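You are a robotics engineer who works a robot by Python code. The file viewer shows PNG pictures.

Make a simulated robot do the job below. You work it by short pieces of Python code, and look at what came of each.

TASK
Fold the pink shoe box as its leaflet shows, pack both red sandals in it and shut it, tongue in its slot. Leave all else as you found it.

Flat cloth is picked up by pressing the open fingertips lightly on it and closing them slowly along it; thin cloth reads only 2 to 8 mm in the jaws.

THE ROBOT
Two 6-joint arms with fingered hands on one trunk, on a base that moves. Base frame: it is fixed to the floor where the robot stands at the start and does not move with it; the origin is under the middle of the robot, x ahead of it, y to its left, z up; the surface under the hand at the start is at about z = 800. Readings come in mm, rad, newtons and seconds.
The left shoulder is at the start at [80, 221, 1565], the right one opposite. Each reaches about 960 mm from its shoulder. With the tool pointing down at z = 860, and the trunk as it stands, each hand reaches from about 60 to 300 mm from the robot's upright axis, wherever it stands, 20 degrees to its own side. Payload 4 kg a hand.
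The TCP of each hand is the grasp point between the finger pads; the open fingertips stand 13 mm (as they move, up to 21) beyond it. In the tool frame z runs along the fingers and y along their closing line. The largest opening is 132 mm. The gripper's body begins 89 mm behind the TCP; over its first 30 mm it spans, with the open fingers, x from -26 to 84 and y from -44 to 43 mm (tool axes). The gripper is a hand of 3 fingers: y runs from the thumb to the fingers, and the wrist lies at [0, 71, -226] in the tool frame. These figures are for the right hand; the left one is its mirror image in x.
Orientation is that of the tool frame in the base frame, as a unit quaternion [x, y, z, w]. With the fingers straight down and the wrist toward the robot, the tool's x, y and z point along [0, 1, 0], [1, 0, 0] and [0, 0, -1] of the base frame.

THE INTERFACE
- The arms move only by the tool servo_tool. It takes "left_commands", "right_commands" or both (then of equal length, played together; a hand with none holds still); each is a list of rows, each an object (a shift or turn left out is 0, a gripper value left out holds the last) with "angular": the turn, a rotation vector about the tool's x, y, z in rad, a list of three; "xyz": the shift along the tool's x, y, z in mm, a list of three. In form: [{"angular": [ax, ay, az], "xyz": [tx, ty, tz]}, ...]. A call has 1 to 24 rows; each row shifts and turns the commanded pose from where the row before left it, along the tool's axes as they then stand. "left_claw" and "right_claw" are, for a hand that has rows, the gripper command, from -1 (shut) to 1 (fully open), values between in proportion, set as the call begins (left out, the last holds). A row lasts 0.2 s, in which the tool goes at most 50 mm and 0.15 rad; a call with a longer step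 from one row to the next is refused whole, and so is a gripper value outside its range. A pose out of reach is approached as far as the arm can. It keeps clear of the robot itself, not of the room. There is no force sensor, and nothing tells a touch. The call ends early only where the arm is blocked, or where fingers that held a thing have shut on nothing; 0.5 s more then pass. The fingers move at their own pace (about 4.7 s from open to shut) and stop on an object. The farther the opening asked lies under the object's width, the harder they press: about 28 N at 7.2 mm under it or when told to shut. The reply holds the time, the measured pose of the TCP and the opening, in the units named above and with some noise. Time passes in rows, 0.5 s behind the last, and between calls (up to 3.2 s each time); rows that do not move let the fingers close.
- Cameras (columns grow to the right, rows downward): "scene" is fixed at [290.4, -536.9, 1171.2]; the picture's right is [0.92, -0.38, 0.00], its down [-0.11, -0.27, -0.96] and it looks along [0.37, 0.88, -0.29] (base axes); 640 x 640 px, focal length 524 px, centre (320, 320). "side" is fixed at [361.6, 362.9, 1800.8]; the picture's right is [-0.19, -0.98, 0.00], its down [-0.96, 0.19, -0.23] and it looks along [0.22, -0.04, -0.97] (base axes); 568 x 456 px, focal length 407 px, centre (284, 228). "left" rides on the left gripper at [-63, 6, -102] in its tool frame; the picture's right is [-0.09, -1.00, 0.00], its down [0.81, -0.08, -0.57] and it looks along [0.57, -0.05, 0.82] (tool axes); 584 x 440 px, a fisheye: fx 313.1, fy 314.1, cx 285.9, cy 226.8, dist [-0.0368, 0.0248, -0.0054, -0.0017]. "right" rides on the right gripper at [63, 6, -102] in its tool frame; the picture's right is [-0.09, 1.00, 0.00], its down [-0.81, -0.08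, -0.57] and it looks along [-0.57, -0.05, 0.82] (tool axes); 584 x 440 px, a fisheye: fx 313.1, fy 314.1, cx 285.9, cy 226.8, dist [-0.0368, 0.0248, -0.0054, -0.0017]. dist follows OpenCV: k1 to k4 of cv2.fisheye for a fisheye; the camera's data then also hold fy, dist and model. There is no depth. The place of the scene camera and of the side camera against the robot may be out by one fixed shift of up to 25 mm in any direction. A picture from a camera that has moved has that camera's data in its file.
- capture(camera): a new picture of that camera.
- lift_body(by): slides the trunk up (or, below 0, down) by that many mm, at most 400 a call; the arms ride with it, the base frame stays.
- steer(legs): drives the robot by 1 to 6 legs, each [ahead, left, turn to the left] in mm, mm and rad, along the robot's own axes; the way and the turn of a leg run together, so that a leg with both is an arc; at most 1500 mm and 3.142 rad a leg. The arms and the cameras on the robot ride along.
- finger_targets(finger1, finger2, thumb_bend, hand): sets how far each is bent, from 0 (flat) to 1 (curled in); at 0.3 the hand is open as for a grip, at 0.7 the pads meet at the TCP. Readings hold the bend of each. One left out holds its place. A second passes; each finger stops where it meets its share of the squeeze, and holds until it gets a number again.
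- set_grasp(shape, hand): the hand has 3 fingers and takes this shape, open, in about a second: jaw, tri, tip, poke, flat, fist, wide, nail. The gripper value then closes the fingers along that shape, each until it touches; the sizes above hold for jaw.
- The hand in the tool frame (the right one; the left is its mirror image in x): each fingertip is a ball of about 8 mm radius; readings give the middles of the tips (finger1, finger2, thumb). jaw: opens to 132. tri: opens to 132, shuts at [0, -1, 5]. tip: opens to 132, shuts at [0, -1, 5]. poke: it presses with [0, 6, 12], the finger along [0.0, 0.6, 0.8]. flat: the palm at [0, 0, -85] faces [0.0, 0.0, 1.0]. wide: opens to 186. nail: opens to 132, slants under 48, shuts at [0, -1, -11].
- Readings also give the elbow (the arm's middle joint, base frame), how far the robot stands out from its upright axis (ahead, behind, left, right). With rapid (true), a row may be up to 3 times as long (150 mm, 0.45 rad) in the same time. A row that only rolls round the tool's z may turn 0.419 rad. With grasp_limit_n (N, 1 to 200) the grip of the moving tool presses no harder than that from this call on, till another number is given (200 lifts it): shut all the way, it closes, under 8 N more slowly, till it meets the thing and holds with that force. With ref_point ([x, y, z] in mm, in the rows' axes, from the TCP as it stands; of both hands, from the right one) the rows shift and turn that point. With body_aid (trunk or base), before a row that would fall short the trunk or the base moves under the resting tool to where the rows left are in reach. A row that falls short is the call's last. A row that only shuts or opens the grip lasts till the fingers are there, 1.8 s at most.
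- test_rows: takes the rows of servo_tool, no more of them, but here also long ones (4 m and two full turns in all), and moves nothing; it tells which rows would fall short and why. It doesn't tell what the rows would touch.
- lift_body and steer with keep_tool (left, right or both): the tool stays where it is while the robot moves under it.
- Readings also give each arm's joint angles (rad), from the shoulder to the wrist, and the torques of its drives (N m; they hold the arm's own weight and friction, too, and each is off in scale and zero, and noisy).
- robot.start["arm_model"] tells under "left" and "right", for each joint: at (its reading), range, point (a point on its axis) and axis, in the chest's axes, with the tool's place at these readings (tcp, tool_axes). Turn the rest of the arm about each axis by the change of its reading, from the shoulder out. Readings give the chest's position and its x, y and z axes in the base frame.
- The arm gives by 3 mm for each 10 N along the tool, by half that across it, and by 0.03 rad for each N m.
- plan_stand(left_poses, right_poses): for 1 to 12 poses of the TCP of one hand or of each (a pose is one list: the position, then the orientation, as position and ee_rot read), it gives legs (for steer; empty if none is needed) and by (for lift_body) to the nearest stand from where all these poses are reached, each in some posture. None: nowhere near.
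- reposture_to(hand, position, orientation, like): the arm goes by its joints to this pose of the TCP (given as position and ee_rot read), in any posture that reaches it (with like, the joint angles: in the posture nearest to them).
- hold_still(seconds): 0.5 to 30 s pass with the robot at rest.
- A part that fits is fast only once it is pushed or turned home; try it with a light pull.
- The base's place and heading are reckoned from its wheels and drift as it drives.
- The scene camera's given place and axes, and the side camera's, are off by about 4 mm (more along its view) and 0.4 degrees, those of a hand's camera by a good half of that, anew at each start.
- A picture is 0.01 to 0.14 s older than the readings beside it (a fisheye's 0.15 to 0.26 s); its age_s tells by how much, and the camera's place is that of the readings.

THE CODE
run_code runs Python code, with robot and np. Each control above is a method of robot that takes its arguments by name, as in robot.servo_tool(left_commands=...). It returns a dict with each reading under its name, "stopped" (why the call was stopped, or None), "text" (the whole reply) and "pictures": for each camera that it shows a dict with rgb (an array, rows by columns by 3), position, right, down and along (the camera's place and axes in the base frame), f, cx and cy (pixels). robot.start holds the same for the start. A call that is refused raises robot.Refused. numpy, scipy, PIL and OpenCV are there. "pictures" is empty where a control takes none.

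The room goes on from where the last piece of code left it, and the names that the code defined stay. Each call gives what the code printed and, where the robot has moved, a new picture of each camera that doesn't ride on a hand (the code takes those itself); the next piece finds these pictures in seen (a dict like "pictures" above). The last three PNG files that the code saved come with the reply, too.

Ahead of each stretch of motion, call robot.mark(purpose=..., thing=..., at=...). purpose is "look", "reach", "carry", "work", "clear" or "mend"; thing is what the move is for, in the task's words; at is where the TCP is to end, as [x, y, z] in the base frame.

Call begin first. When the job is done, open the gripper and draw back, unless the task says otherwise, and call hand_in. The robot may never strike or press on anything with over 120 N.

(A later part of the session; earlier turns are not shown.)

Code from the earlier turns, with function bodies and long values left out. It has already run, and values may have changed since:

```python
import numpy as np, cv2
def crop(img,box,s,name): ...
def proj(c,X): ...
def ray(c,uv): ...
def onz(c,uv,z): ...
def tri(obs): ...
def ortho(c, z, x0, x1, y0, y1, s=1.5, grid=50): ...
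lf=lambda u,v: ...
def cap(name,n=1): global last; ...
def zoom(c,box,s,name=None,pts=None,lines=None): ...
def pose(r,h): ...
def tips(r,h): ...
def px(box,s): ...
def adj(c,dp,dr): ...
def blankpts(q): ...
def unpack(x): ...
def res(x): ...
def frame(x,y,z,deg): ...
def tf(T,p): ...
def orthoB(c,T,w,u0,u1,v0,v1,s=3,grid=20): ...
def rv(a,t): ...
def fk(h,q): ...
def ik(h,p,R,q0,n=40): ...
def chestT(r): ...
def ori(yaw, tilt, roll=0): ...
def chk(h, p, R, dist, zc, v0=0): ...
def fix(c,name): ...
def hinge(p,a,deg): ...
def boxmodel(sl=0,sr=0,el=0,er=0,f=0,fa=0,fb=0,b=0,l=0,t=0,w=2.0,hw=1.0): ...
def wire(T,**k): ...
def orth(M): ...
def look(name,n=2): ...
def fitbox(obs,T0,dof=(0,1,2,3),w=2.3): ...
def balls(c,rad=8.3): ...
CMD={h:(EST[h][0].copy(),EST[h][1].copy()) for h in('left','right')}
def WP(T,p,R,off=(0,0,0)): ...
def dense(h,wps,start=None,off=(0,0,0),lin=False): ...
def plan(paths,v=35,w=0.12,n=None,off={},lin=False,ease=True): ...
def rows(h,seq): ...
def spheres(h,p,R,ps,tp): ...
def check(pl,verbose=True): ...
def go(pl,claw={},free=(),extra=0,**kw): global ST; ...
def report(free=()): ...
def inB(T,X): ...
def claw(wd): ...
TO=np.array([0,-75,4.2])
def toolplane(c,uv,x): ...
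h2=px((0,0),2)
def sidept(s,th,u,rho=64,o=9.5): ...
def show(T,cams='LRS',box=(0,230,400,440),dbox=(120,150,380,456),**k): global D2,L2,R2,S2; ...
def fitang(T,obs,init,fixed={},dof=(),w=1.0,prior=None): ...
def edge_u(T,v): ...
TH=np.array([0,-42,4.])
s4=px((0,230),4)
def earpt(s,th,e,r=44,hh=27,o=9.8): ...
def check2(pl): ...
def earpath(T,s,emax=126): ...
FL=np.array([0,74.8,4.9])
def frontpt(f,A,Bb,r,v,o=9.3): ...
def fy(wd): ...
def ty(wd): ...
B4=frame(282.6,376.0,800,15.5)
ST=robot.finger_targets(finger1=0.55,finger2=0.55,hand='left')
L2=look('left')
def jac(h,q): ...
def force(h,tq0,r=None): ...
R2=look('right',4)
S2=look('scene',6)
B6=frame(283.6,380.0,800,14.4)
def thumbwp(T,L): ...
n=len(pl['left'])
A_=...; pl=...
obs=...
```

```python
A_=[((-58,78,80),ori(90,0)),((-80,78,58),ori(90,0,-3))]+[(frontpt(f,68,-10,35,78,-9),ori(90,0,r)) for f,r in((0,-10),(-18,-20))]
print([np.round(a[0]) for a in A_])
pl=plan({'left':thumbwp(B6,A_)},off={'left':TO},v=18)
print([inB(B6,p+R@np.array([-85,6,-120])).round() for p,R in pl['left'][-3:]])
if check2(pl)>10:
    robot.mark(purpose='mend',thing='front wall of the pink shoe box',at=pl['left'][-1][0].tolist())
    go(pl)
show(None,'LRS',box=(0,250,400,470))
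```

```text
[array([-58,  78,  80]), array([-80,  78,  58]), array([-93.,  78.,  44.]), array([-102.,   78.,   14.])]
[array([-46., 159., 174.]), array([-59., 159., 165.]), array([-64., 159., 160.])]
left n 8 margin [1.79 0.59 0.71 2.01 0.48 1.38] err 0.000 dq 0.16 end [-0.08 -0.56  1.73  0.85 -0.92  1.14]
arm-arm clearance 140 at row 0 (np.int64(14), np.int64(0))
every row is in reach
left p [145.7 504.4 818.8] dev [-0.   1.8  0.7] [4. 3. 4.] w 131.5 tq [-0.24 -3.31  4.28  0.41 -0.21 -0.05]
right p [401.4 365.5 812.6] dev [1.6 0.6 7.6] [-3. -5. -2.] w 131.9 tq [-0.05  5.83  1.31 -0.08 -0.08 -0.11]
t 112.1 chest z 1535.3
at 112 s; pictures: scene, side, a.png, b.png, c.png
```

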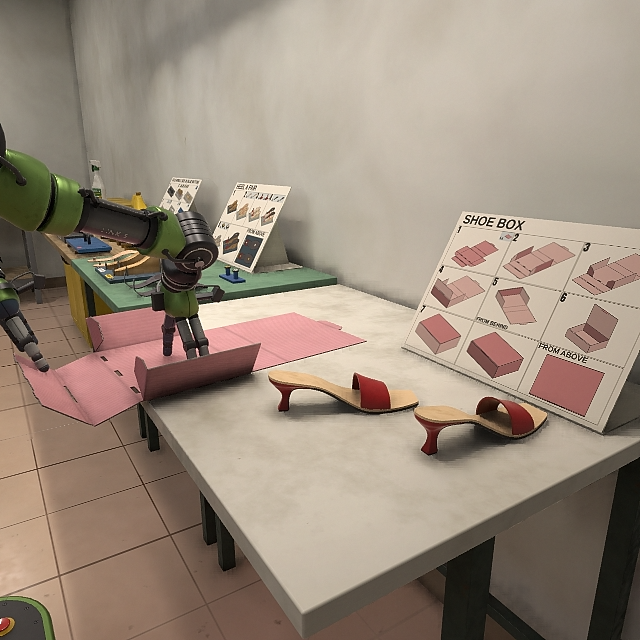

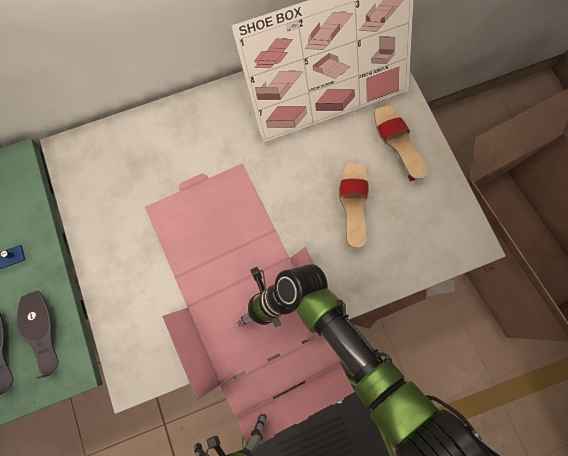

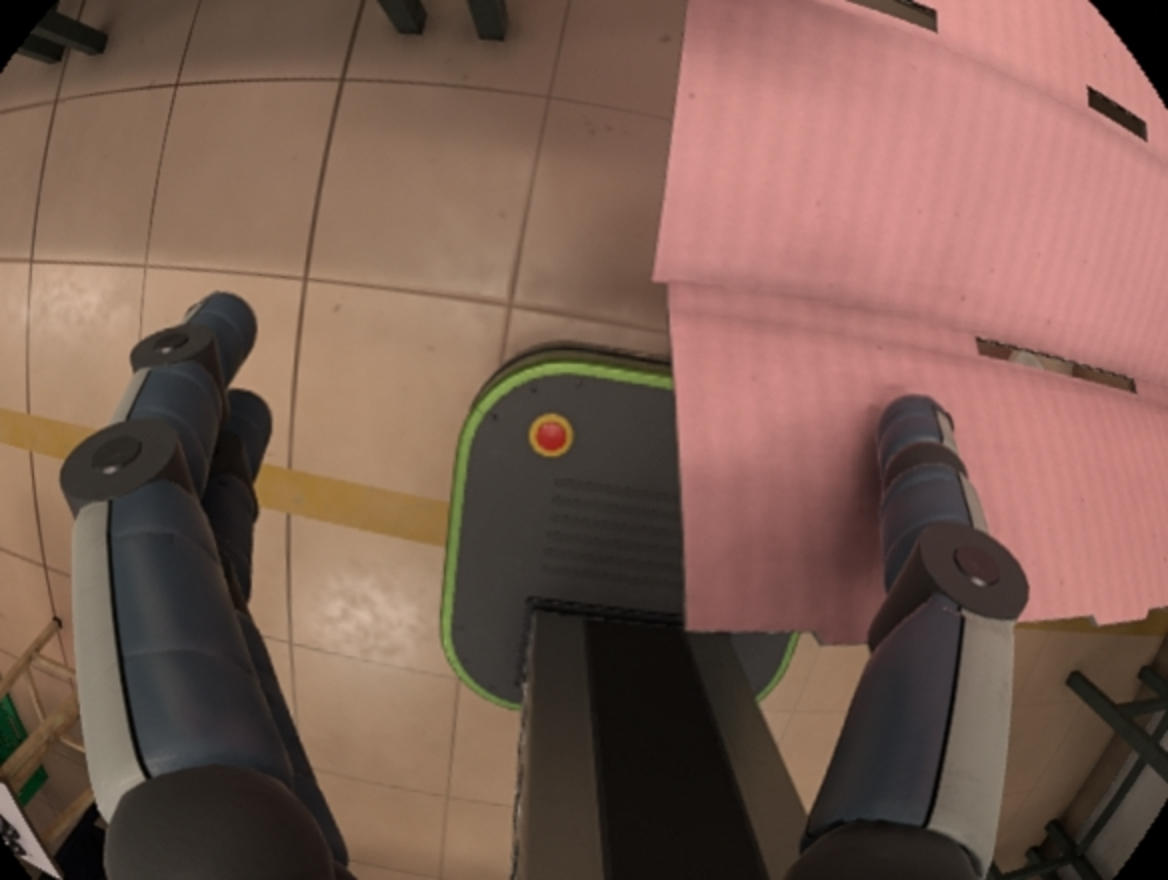

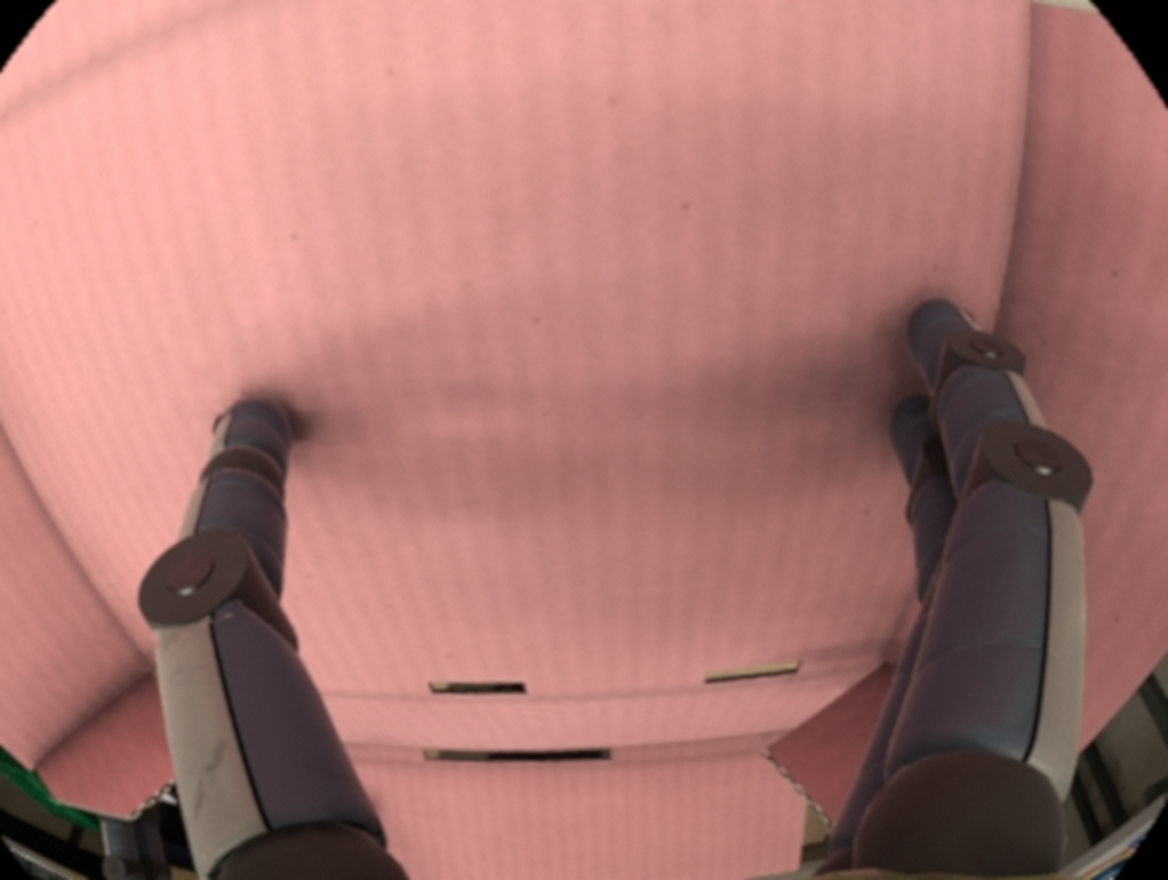

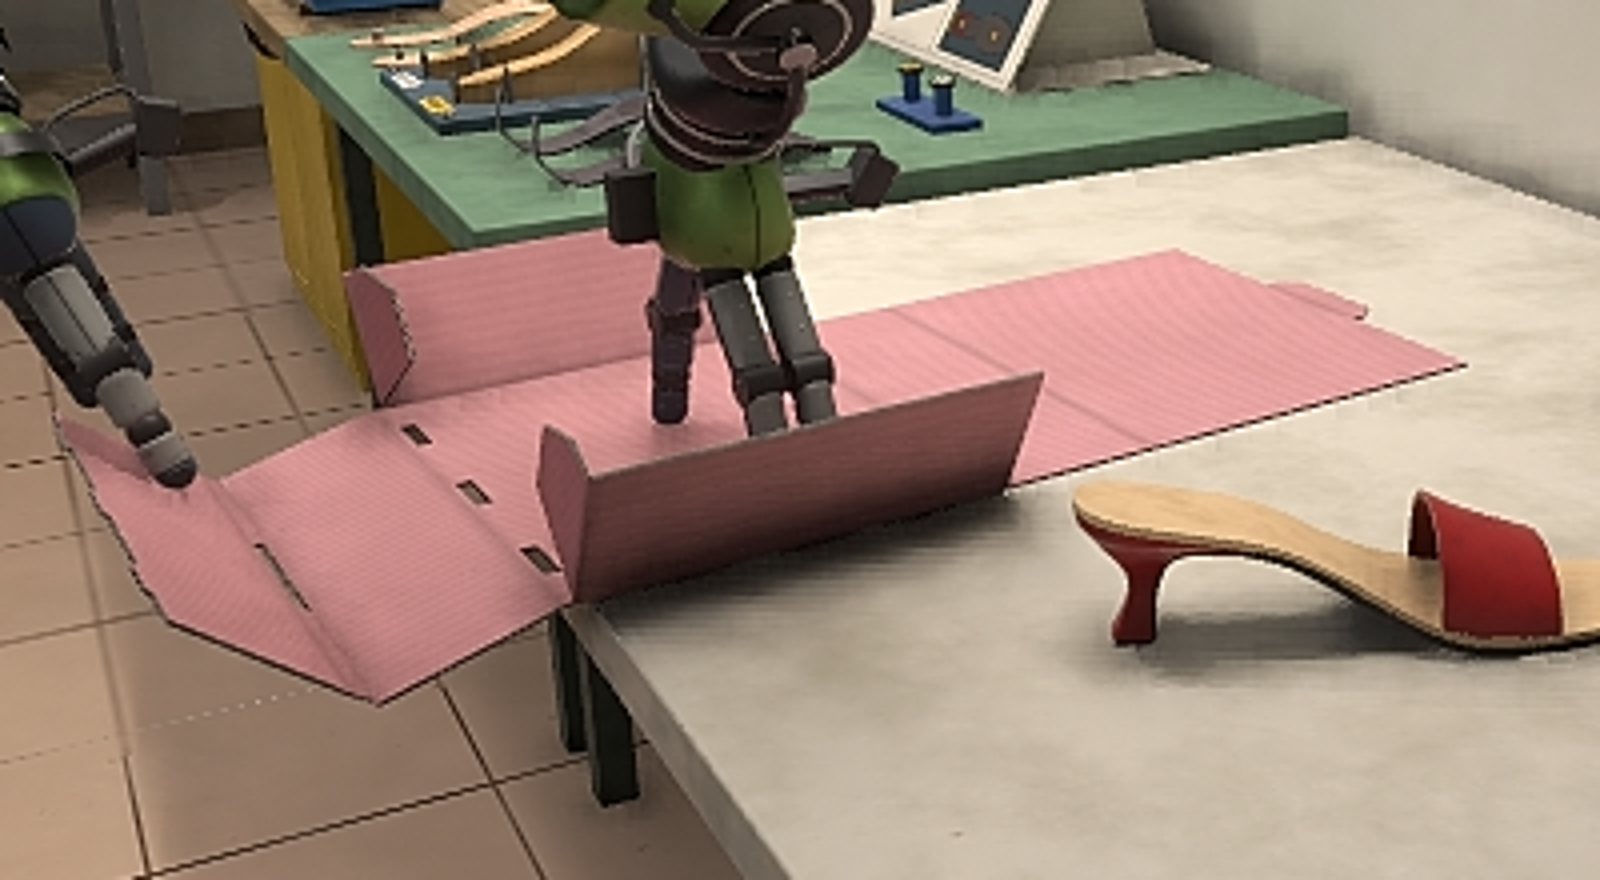

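```python
s5=px((0,250,400,470),4)
obs=[(L2,'front',2,h2(653,281)),(L2,'inner',2,h2(686,630)),(S2,'front',3,s5(380,704)),(S2,'inner',3,s5(168,622)),(S2,'inner',2,s5(56,412))]
k6,_=fitang(B6,obs,dict(f=-15,fa=60),dict(fb=-12))
A_=[(frontpt(f,A,b_,r,78,-9),ori(90,0,ro)) for f,A,b_,r,ro in((-28,58,-16,46,-22),(-40,52,-20,56,-24),(-49,48,-22,62,-25))]
print([np.round(a[0]) for a in A_])
pl=plan({'left':thumbwp(B6,A_)},off={'left':TO},v=20)
print([inB(B6,p+R@np.array([-85,6,-120])).round() for p,R in pl['left'][-3:]])
if check2(pl)>10:
    robot.mark(purpose='mend',thing='front wall of the pink shoe box',at=pl['left'][-1][0].tolist())
    go(pl)
    show(None,'LRS',box=(0,280,400,500))
```

```text
{'f': -16.1, 'fa': 66.6, 'fb': -12.0} [283.6 380.  800.   14.4] res [ 3.2  0.5  4.8 -0.3 -0.6  1.5 -0.3  0.1 -1.4  1. ]
[array([-120.,   78.,  -10.]), array([-126.,   78.,  -44.]), array([-122.,   78.,  -72.])]
[array([-100.,  159.,   95.]), array([-99., 159.,  82.]), array([-98., 159.,  77.])]
left n 7 margin [1.72 0.57 0.85 1.69 1.12 1.88] err 0.000 dq 0.08 end [-0.15 -0.49  1.35  1.17 -0.65  0.72]
arm-arm clearance 205 at row 0 (np.int64(14), np.int64(14))
every row is in reach
left p [125.5 498.5 732.7] dev [0.1 1.2 0.6] [-1.  2.  1.] w 131.5 tq [-0.58 -2.6   3.72  0.38 -0.01 -0.1 ]
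right p [401.4 365.6 812.7] dev [1.6 0.7 7.7] [-1. -4. -2.] w 131.8 tq [-1.37  5.78  1.34 -0.31  0.08 -0.06]
t 114.9 chest z 1535.3
at 115 s; pictures: scene, side, a.png, b.png, c.png
```

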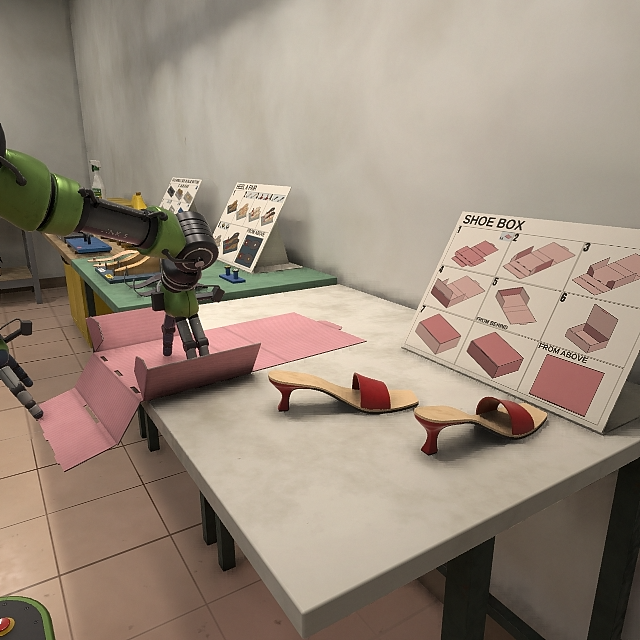

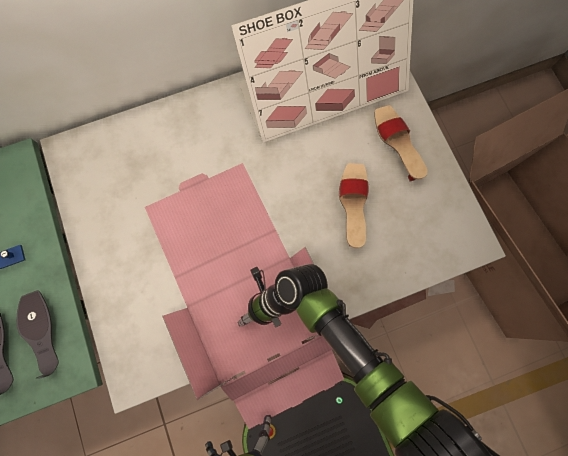

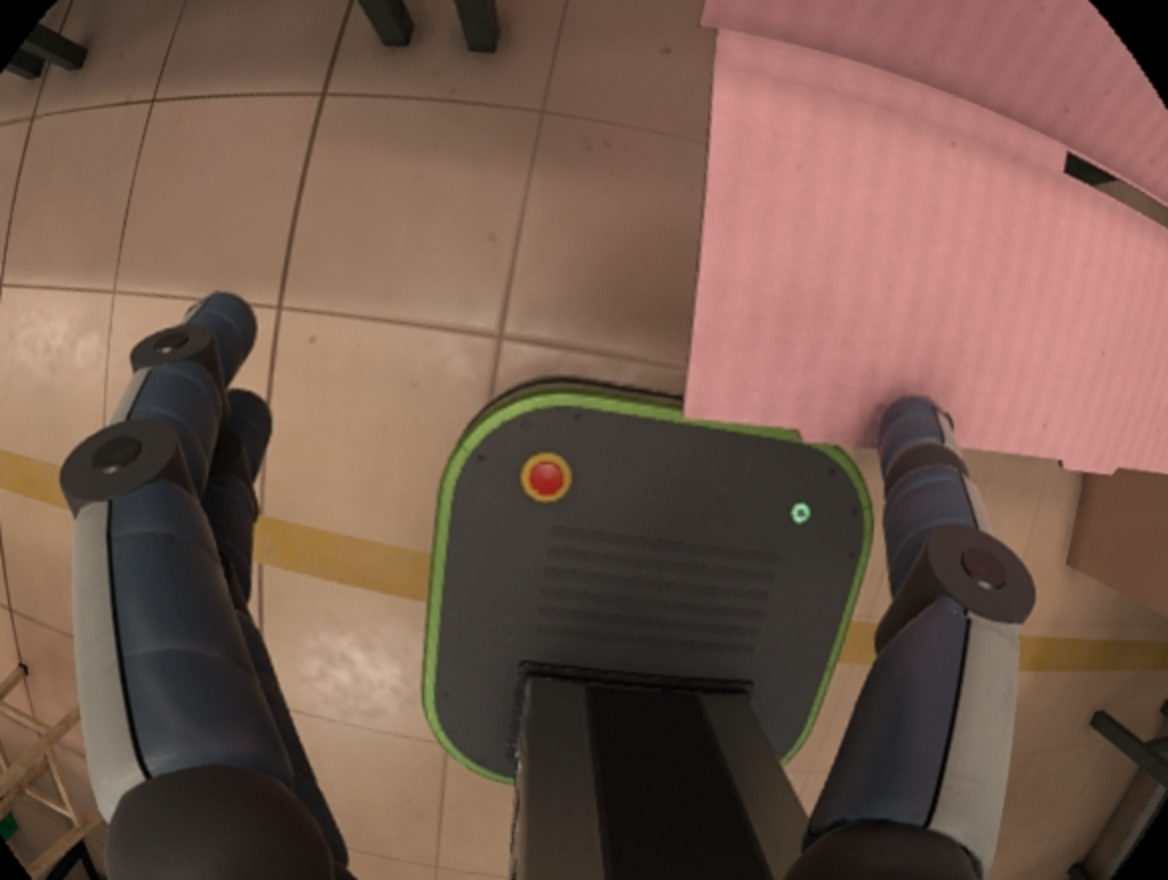

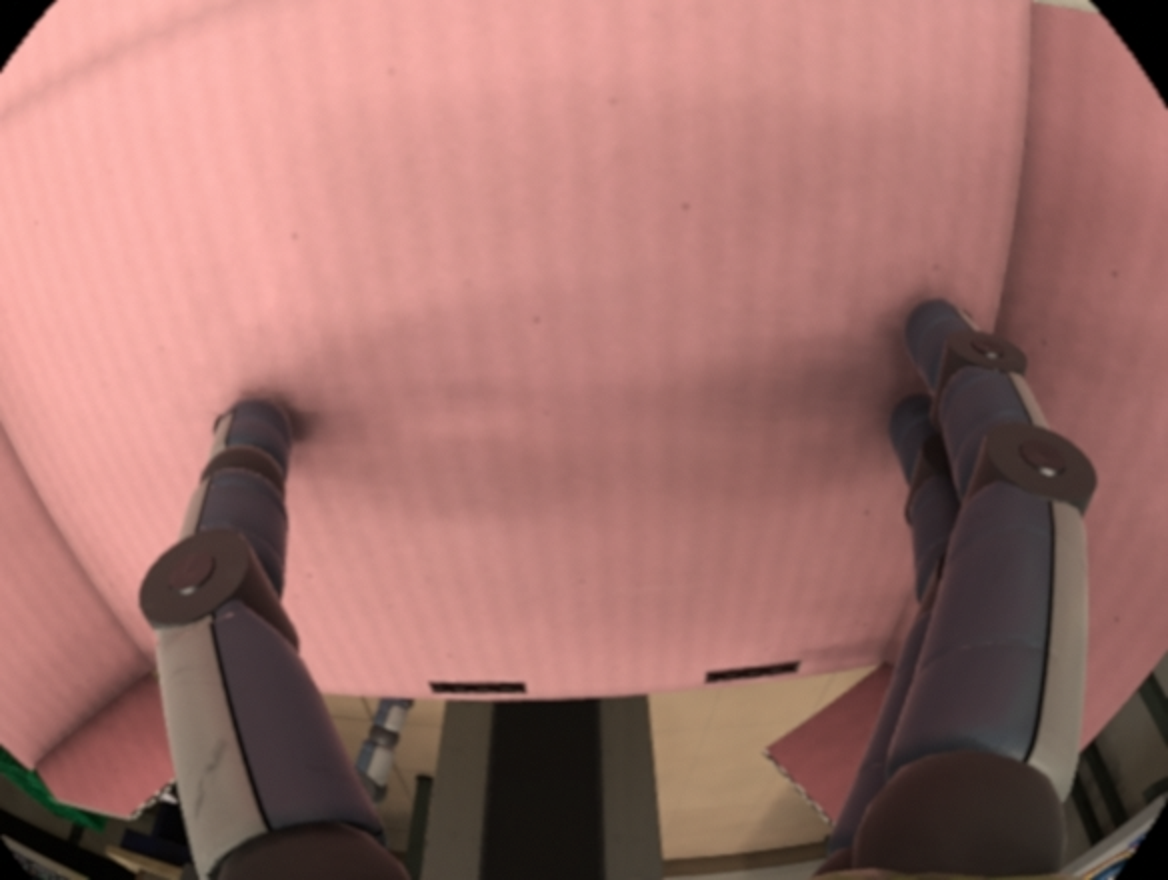

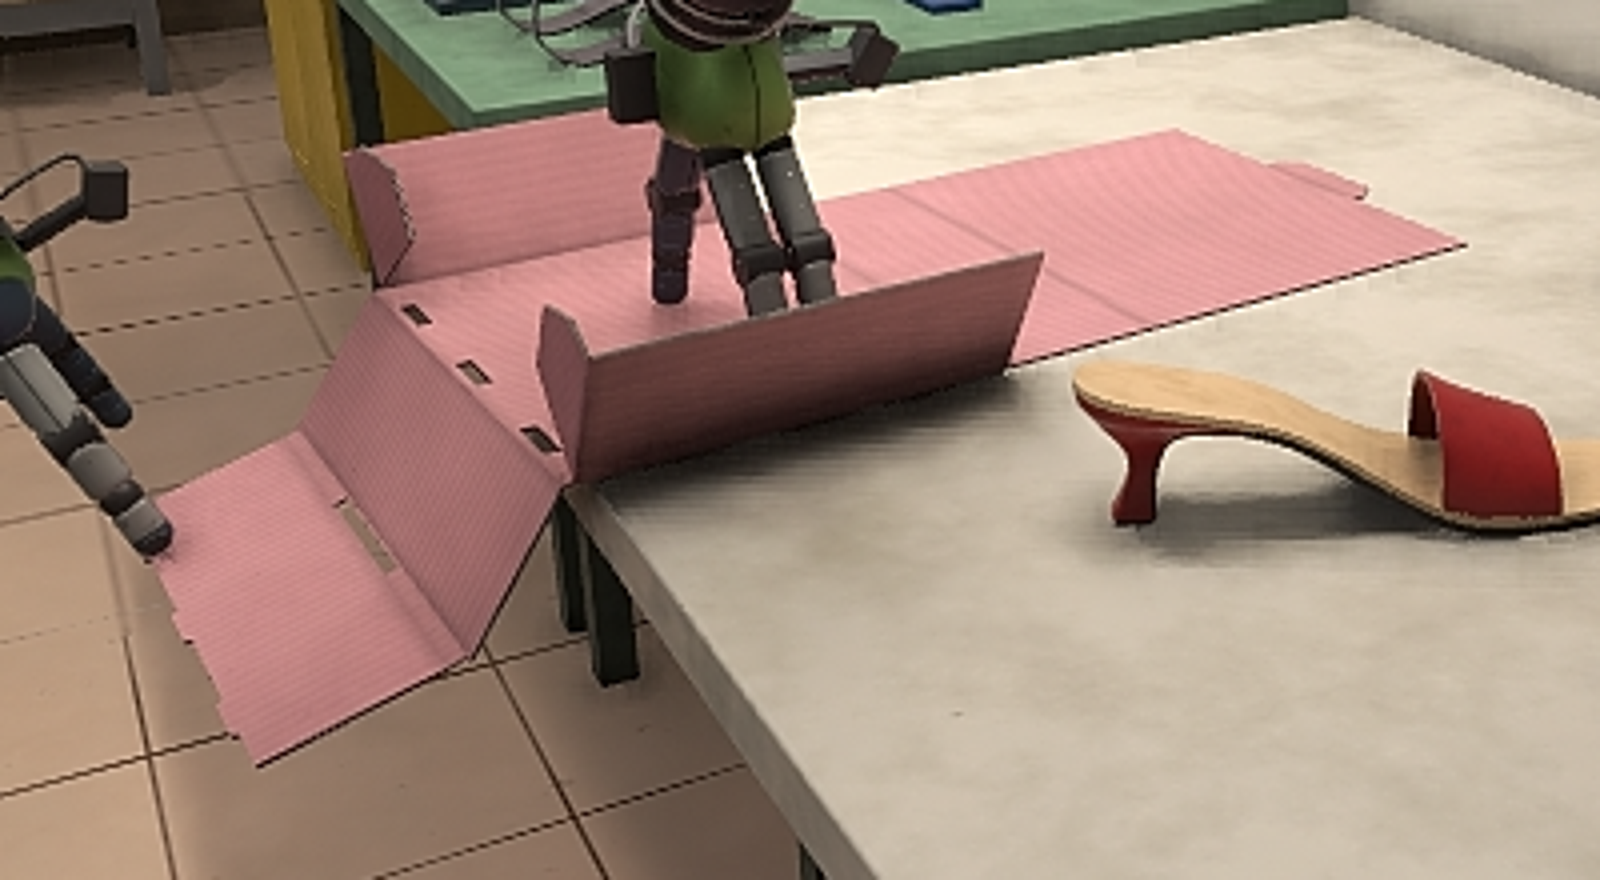

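```python
def earP(s,th,e,a,b,o):
    t,e=np.radians([th,e]); U=np.array([1.,0,0]); h=np.array([0,s*np.cos(t),np.sin(t)]); n=np.array([0,-s*np.sin(t),np.cos(t)])
    return np.array([1,s*136.5,1])+a*(-np.cos(e)*U+np.sin(e)*n)+b*h+o*(np.sin(e)*U+np.cos(e)*n)
s6=px((0,280,400,500),4)
k6,_=fitang(B6,[(L2,'front',2,h2(701,24)),(L2,'inner',2,h2(683,416)),(S2,'front',3,s6(471,658)),(S2,'inner',3,s6(257,766))],dict(f=-50,fa=60),dict(fb=-18))
E_=[earP(1,th,e,47,20,o) for th,e,o in((50,96,16),(47,70,9),(43,45,9),(40,22,9),(39,0,9),(40,-25,9),(42,-50,9))]
print(np.round(E_))
A_=[((-123,78,-30),ori(90,0,-23)),((-110,78,20),ori(90,0,-14)),((-85,84,62),ori(90,0,-5)),((-35,100,94),ori(90,0)),((14,112,94),ori(90,0)),((23,115,72),ori(90,0)),(E_[0],ori(90,0))]
pl=plan({'left':thumbwp(B6,A_)},off={'left':TO},v=30)
if check2(pl)>10:
    robot.mark(purpose='mend',thing='left ear of the pink shoe box',at=pl['left'][-1][0].tolist())
    go(pl)
    show(None,'LRS',box=(0,250,400,470))
```

```text
{'f': -57.6, 'fa': 60.5, 'fb': -18.0} [283.6 380.  800.   14.4] res [ 0.6  1.4  1.6 -0.1  1.4  1.3  0.6  0.4]
[[ 22. 115.  45.]
 [ -7. 116.  48.]
 [-26. 124.  44.]
 [-39. 135.  34.]
 [-46. 146.  21.]
 [-45. 159.   5.]
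 [-36. 172.  -8.]]
left n 12 margin [1.72 0.59 0.7  1.75 0.41 1.45] err 0.000 dq 0.19 end [ 0.12 -0.1   1.53  0.7  -1.5   1.44]
arm-arm clearance 110 at row 11 (np.int64(14), np.int64(15))
every row is in reach
left p [257.9 568.8 849.8] dev [ 0.4 -0.5  0.3] [-1. -8. -1.] w 131.5 tq [-1.32  5.    5.62  0.72  0.08  0.05]
right p [401.4 365.8 812.6] dev [1.6 0.9 7.6] [-3. -5. -2.] w 131.4 tq [-0.24  6.83  0.99 -0.25 -0.03 -0.16]
t 118.0 chest z 1535.3
at 118 s; pictures: scene, side, a.png, b.png, c.png
```

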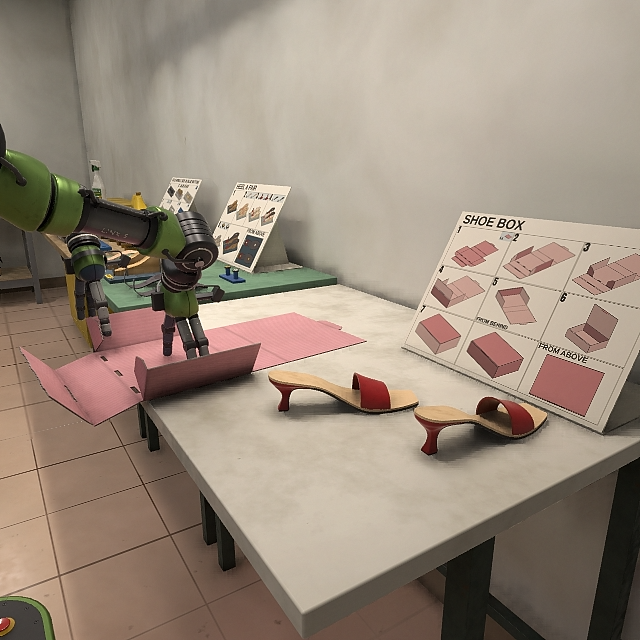

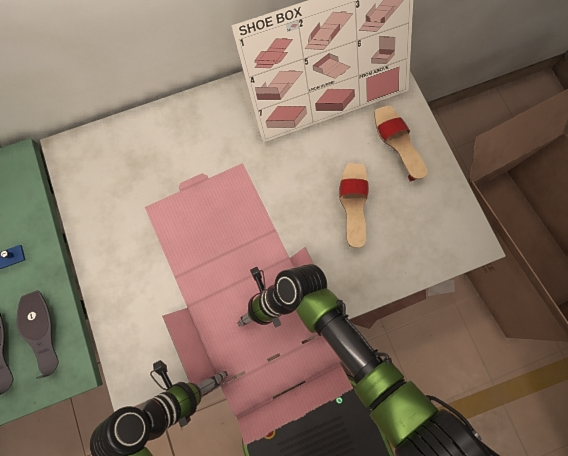

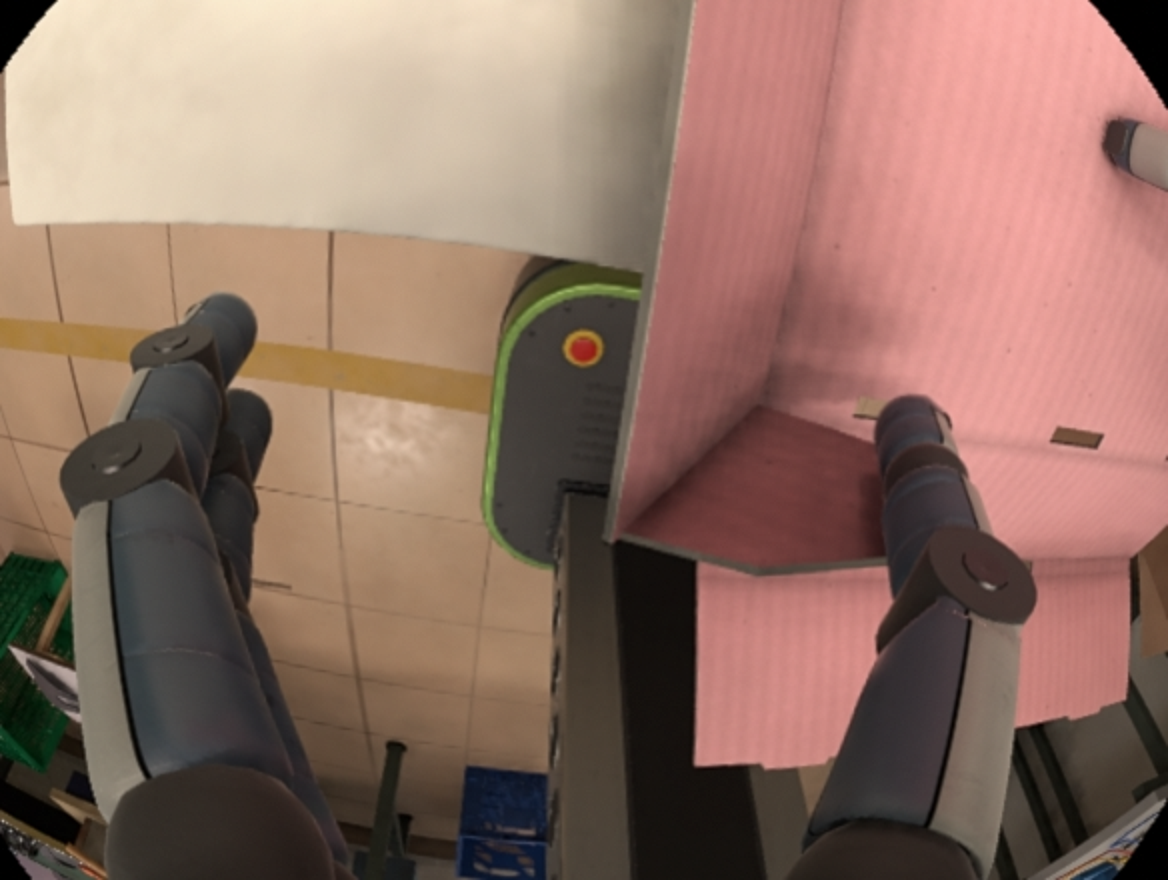

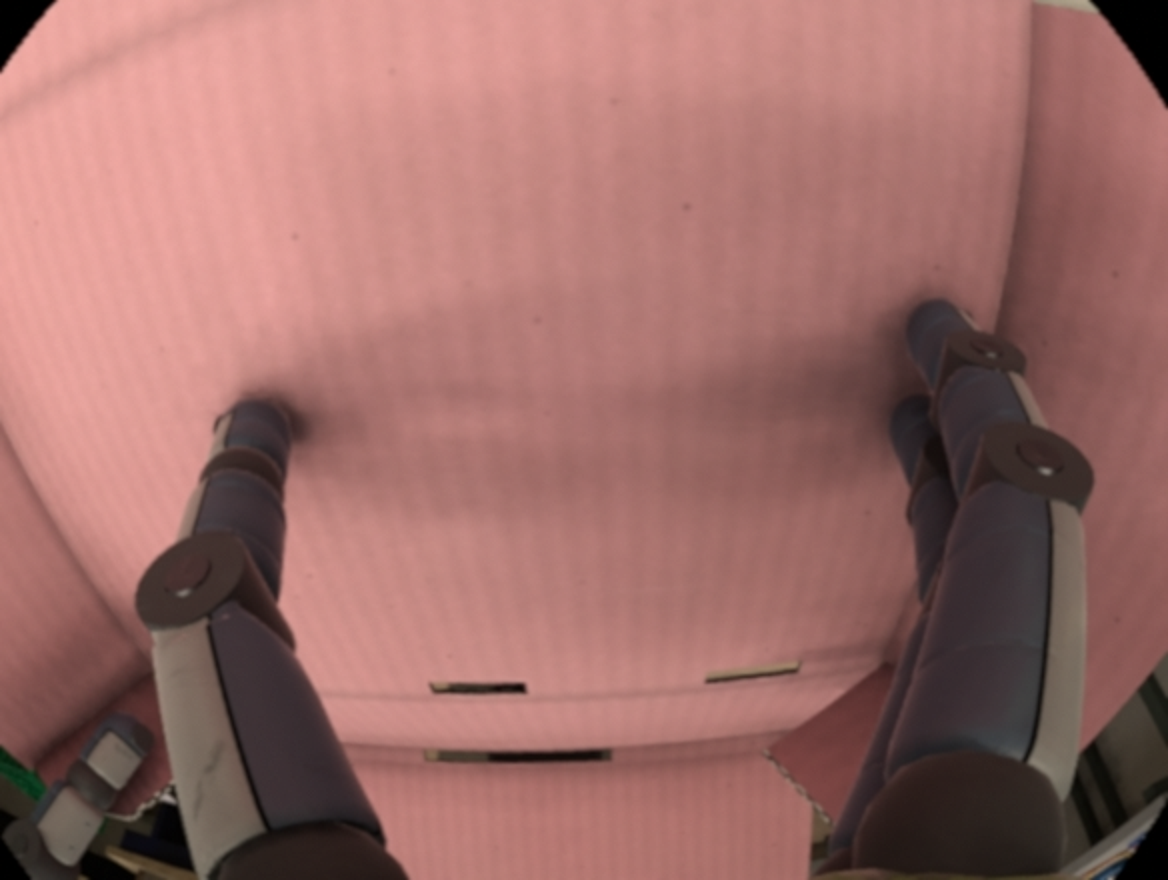

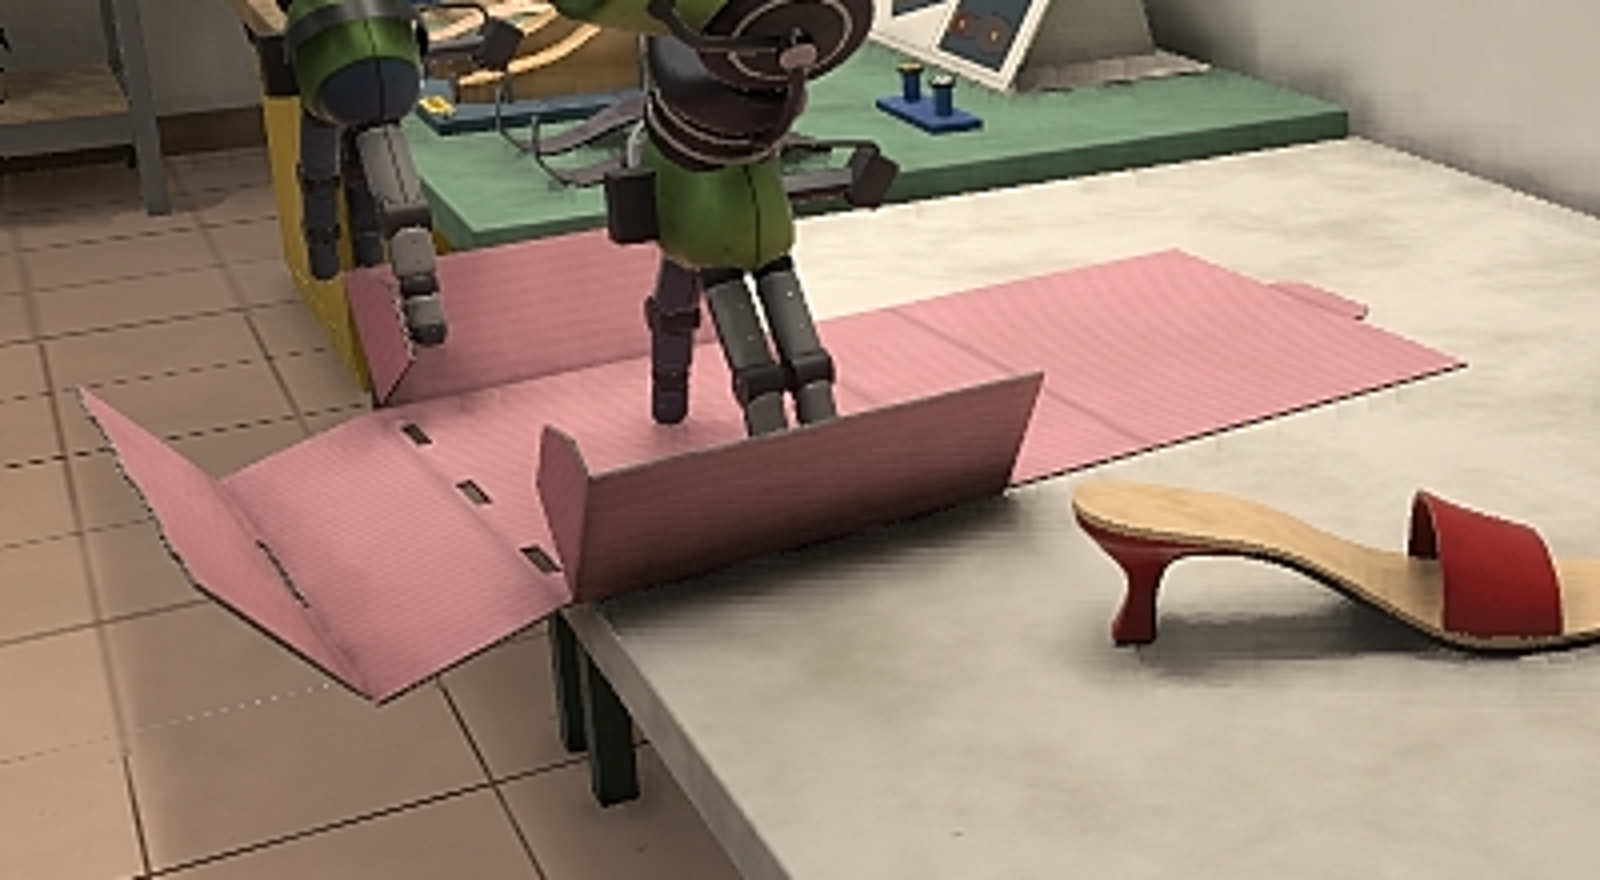

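```python
k6,_=fitang(B6,[(L2,'inner',2,h2(695,765)),(L2,'inner',3,h2(1127,700)),(S2,'front',3,s5(380,704)),(S2,'inner',3,s5(197,584)),(S2,'inner',2,s5(80,386))],dict(f=-15,fa=60),dict(fb=0))
E_=[earP(1,th,e,44,20,o) for th,e,o in((50,92,9),(47,70,9),(43,45,9),(40,22,9),(39,0,9),(40,-25,9),(42,-45,9),(44,-62,9))]
print(np.round(E_))
pl=plan({'left':thumbwp(B6,[(p,ori(90,0)) for p in E_])},off={'left':TO},v=16)
if check2(pl)>10:
    robot.mark(purpose='mend',thing='left ear of the pink shoe box',at=pl['left'][-1][0].tolist())
    go(pl)
    show(None,'LRS',box=(0,250,400,470))
```

```text
{'f': -16.5, 'fa': 68.1, 'fb': 0.0} [283.6 380.  800.   14.4] res [ 0.8  0.6 -0.9 -0.3 -0.5  1.7  0.7 -0.1 -0.8  0.1]
[[ 12. 116.  44.]
 [ -6. 118.  46.]
 [-24. 126.  42.]
 [-36. 136.  33.]
 [-43. 146.  21.]
 [-43. 159.   6.]
 [-36. 168.  -4.]
 [-28. 175. -10.]]
left n 10 margin [1.53 0.91 0.93 2.16 0.49 1.56] err 0.000 dq 0.06 end [ 0.34 -0.16  1.42  0.67 -1.5   1.17]
arm-arm clearance 116 at row 0 (np.int64(14), np.int64(15))
every row is in reach
left p [195.7 616.1 794.6] dev [1.  0.9 0.4] [-3. -4. -1.] w 131.5 tq [-0.65  3.76  5.81  0.42  0.14  0.02]
right p [401.5 365.7 812.6] dev [1.7 0.8 7.6] [-3. -5. -2.] w 131.4 tq [ 0.05  6.97  0.69 -0.16 -0.15 -0.17]
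t 120.6 chest z 1535.3
at 121 s; pictures: scene, side, a.png, b.png, c.png
```

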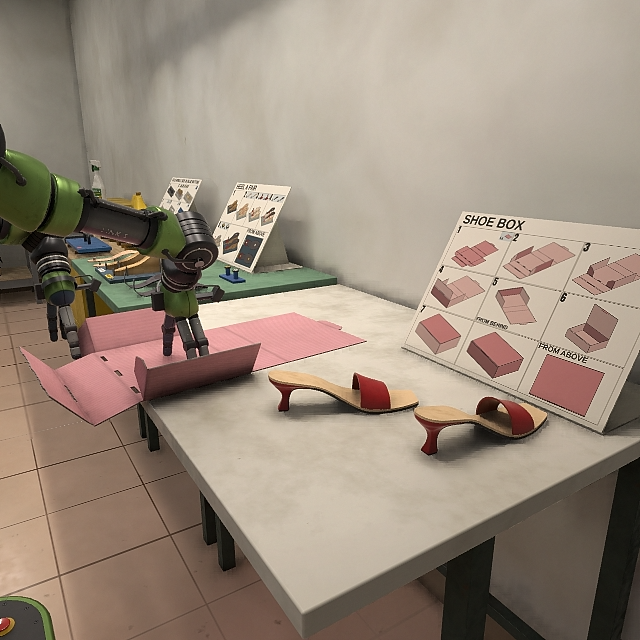

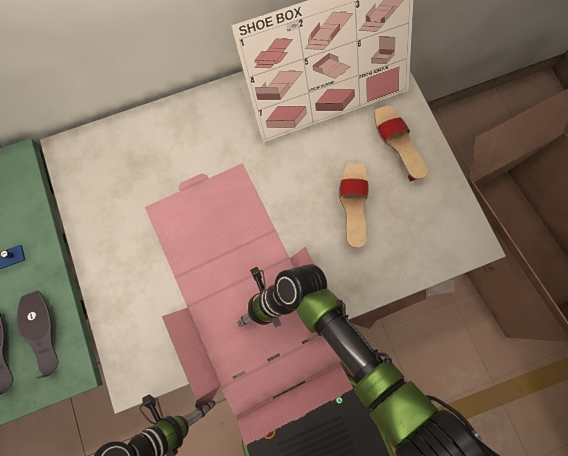

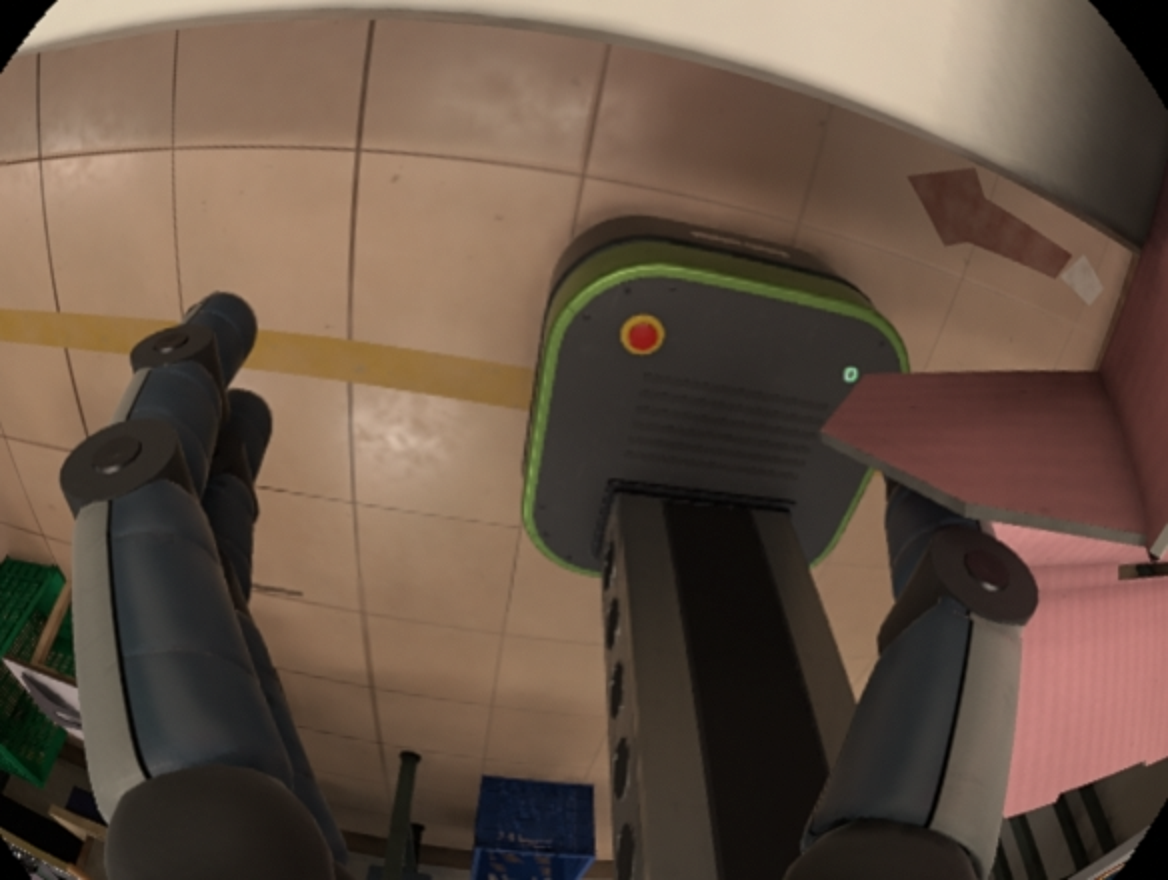

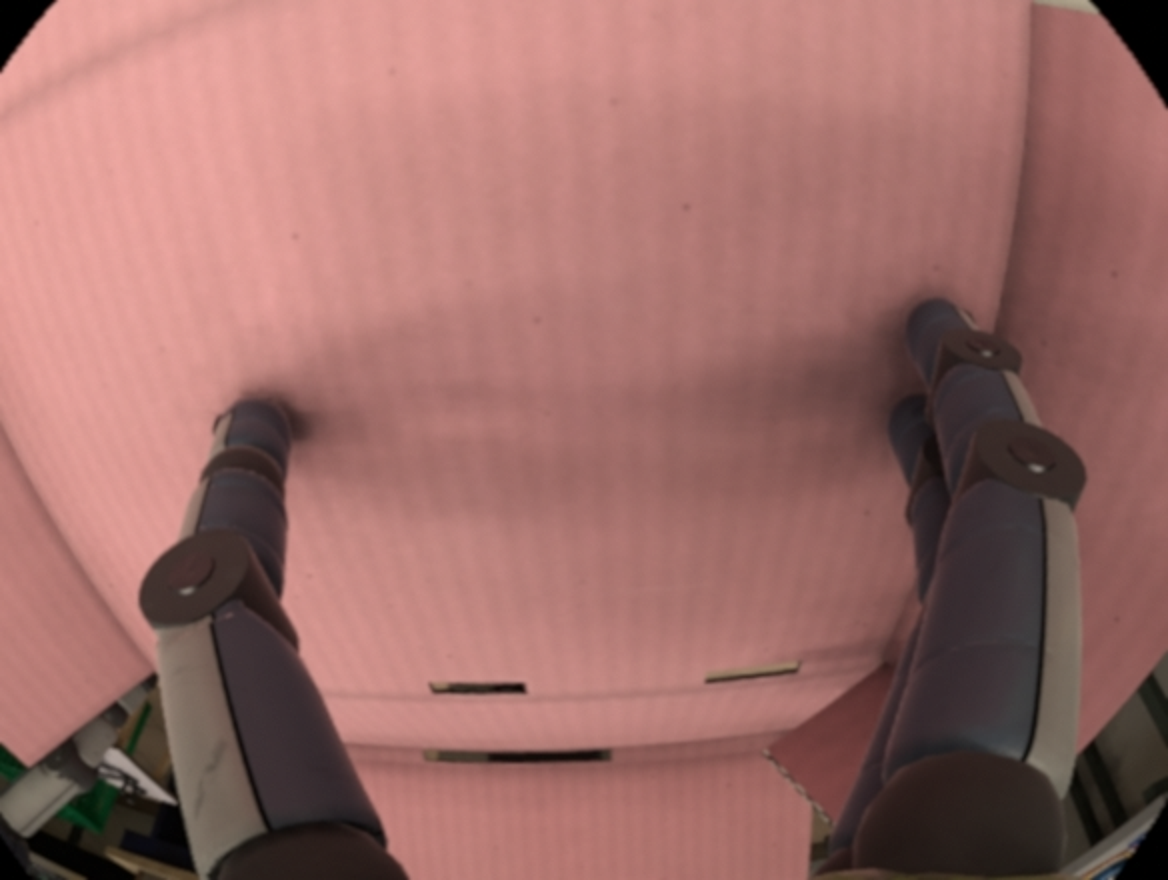

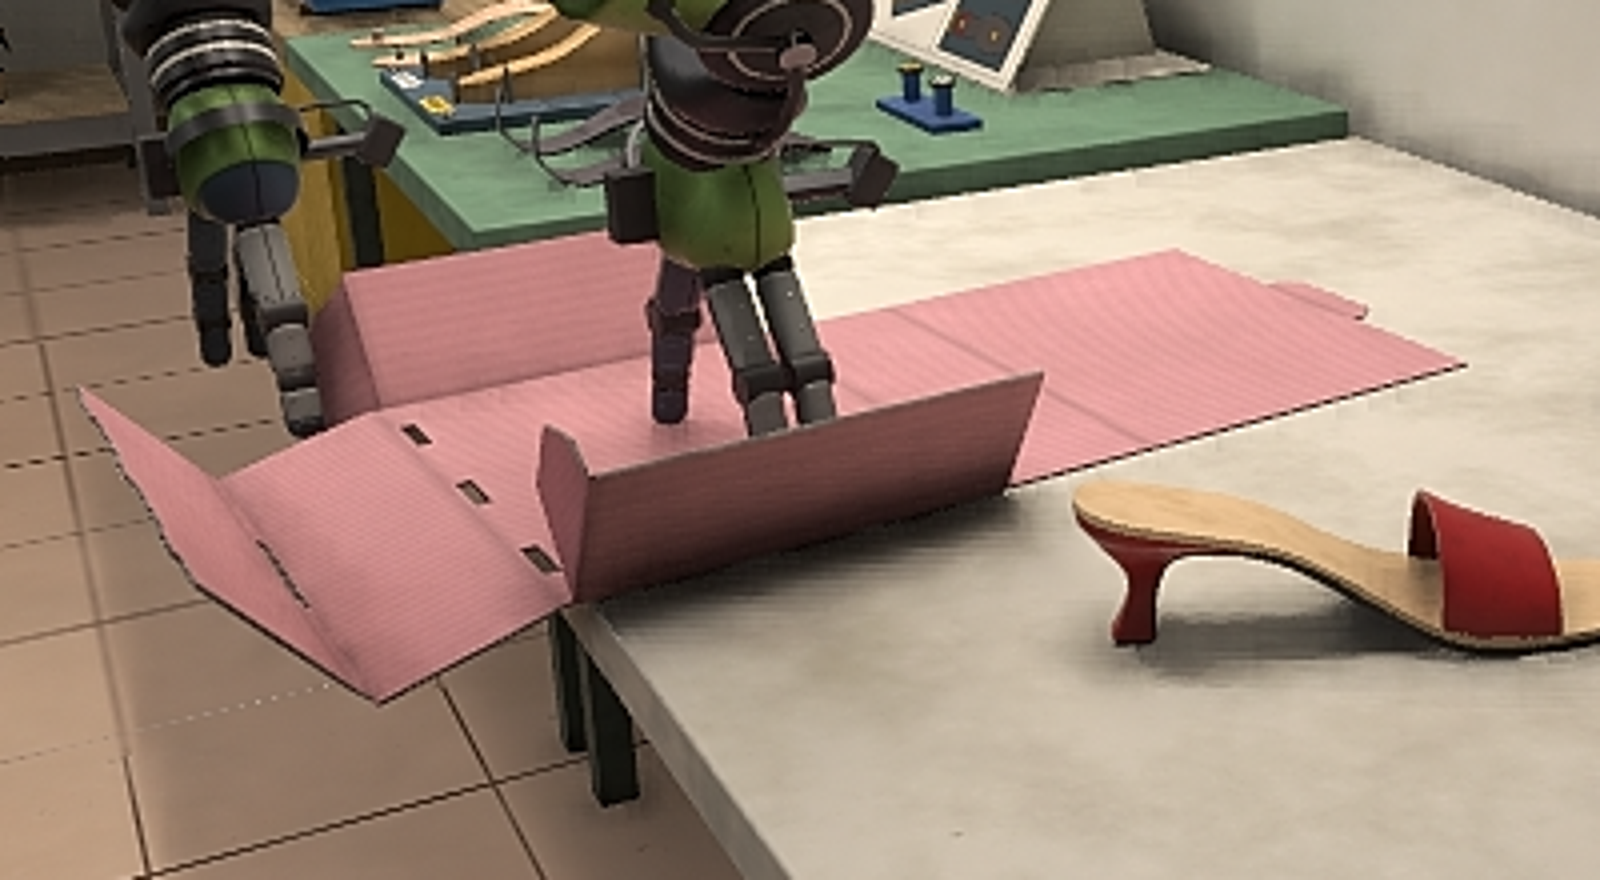

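```python
k6,_=fitang(B6,[(L2,'earL',3,h2(822,434)),(L2,'earL',4,h2(866,377)),(L2,'earL',2,h2(965,510)),(S2,'sideL',3,s5(346,274))],dict(sl=50,el=-60))
P_=[(-43,160,8),(-43,158,45),(-18,174,80),(25,200,80),(52,207,60)]+[sidept(1,th,55,rho) for th,rho in((58,68),(75,66),(95,64),(115,64),(128,64),(137,64))]
print(np.round(P_))
pl=plan({'left':thumbwp(B6,[(p,ori(90,0)) for p in P_])},off={'left':TO},v=22)
if check2(pl)>10:
    robot.mark(purpose='mend',thing='left side wall of the pink shoe box',at=pl['left'][-1][0].tolist())
    go(pl)
    show(None,'LRS',box=(0,250,400,470))
```

```text
{'sl': 53.1, 'el': -66.3} [283.6 380.  800.   14.4] res [ 0.7  0.9 -1.2 -1.1 -0.4 -0.1 -1.4  0.1]
[[-43. 160.   8.]
 [-43. 158.  45.]
 [-18. 174.  80.]
 [ 25. 200.  80.]
 [ 52. 207.  60.]
 [ 55. 181.  54.]
 [ 55. 163.  62.]
 [ 55. 140.  66.]
 [ 55. 118.  63.]
 [ 55. 105.  57.]
 [ 55.  96.  52.]]
left n 16 margin [1.5  0.89 0.83 2.16 0.27 1.51] err 0.000 dq 0.09 end [ 0.07 -0.02  1.47  0.7  -1.48  1.5 ]
arm-arm clearance 77 at row 15 (np.int64(14), np.int64(15))
every row is in reach
left p [294.  559.9 856.7] dev [-0.3  0.4  0.9] [ 2.  0. -1.] w 131.4 tq [-0.3   6.3   5.1   1.13  0.08  0.  ]
right p [401.5 365.9 812.6] dev [1.7 1.  7.6] [-4. -3.  0.] w 131.5 tq [ 0.39  4.96  1.94 -0.24  0.13  0.  ]
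t 124.3 chest z 1535.3
at 124 s; pictures: scene, side, a.png, b.png, c.png
```

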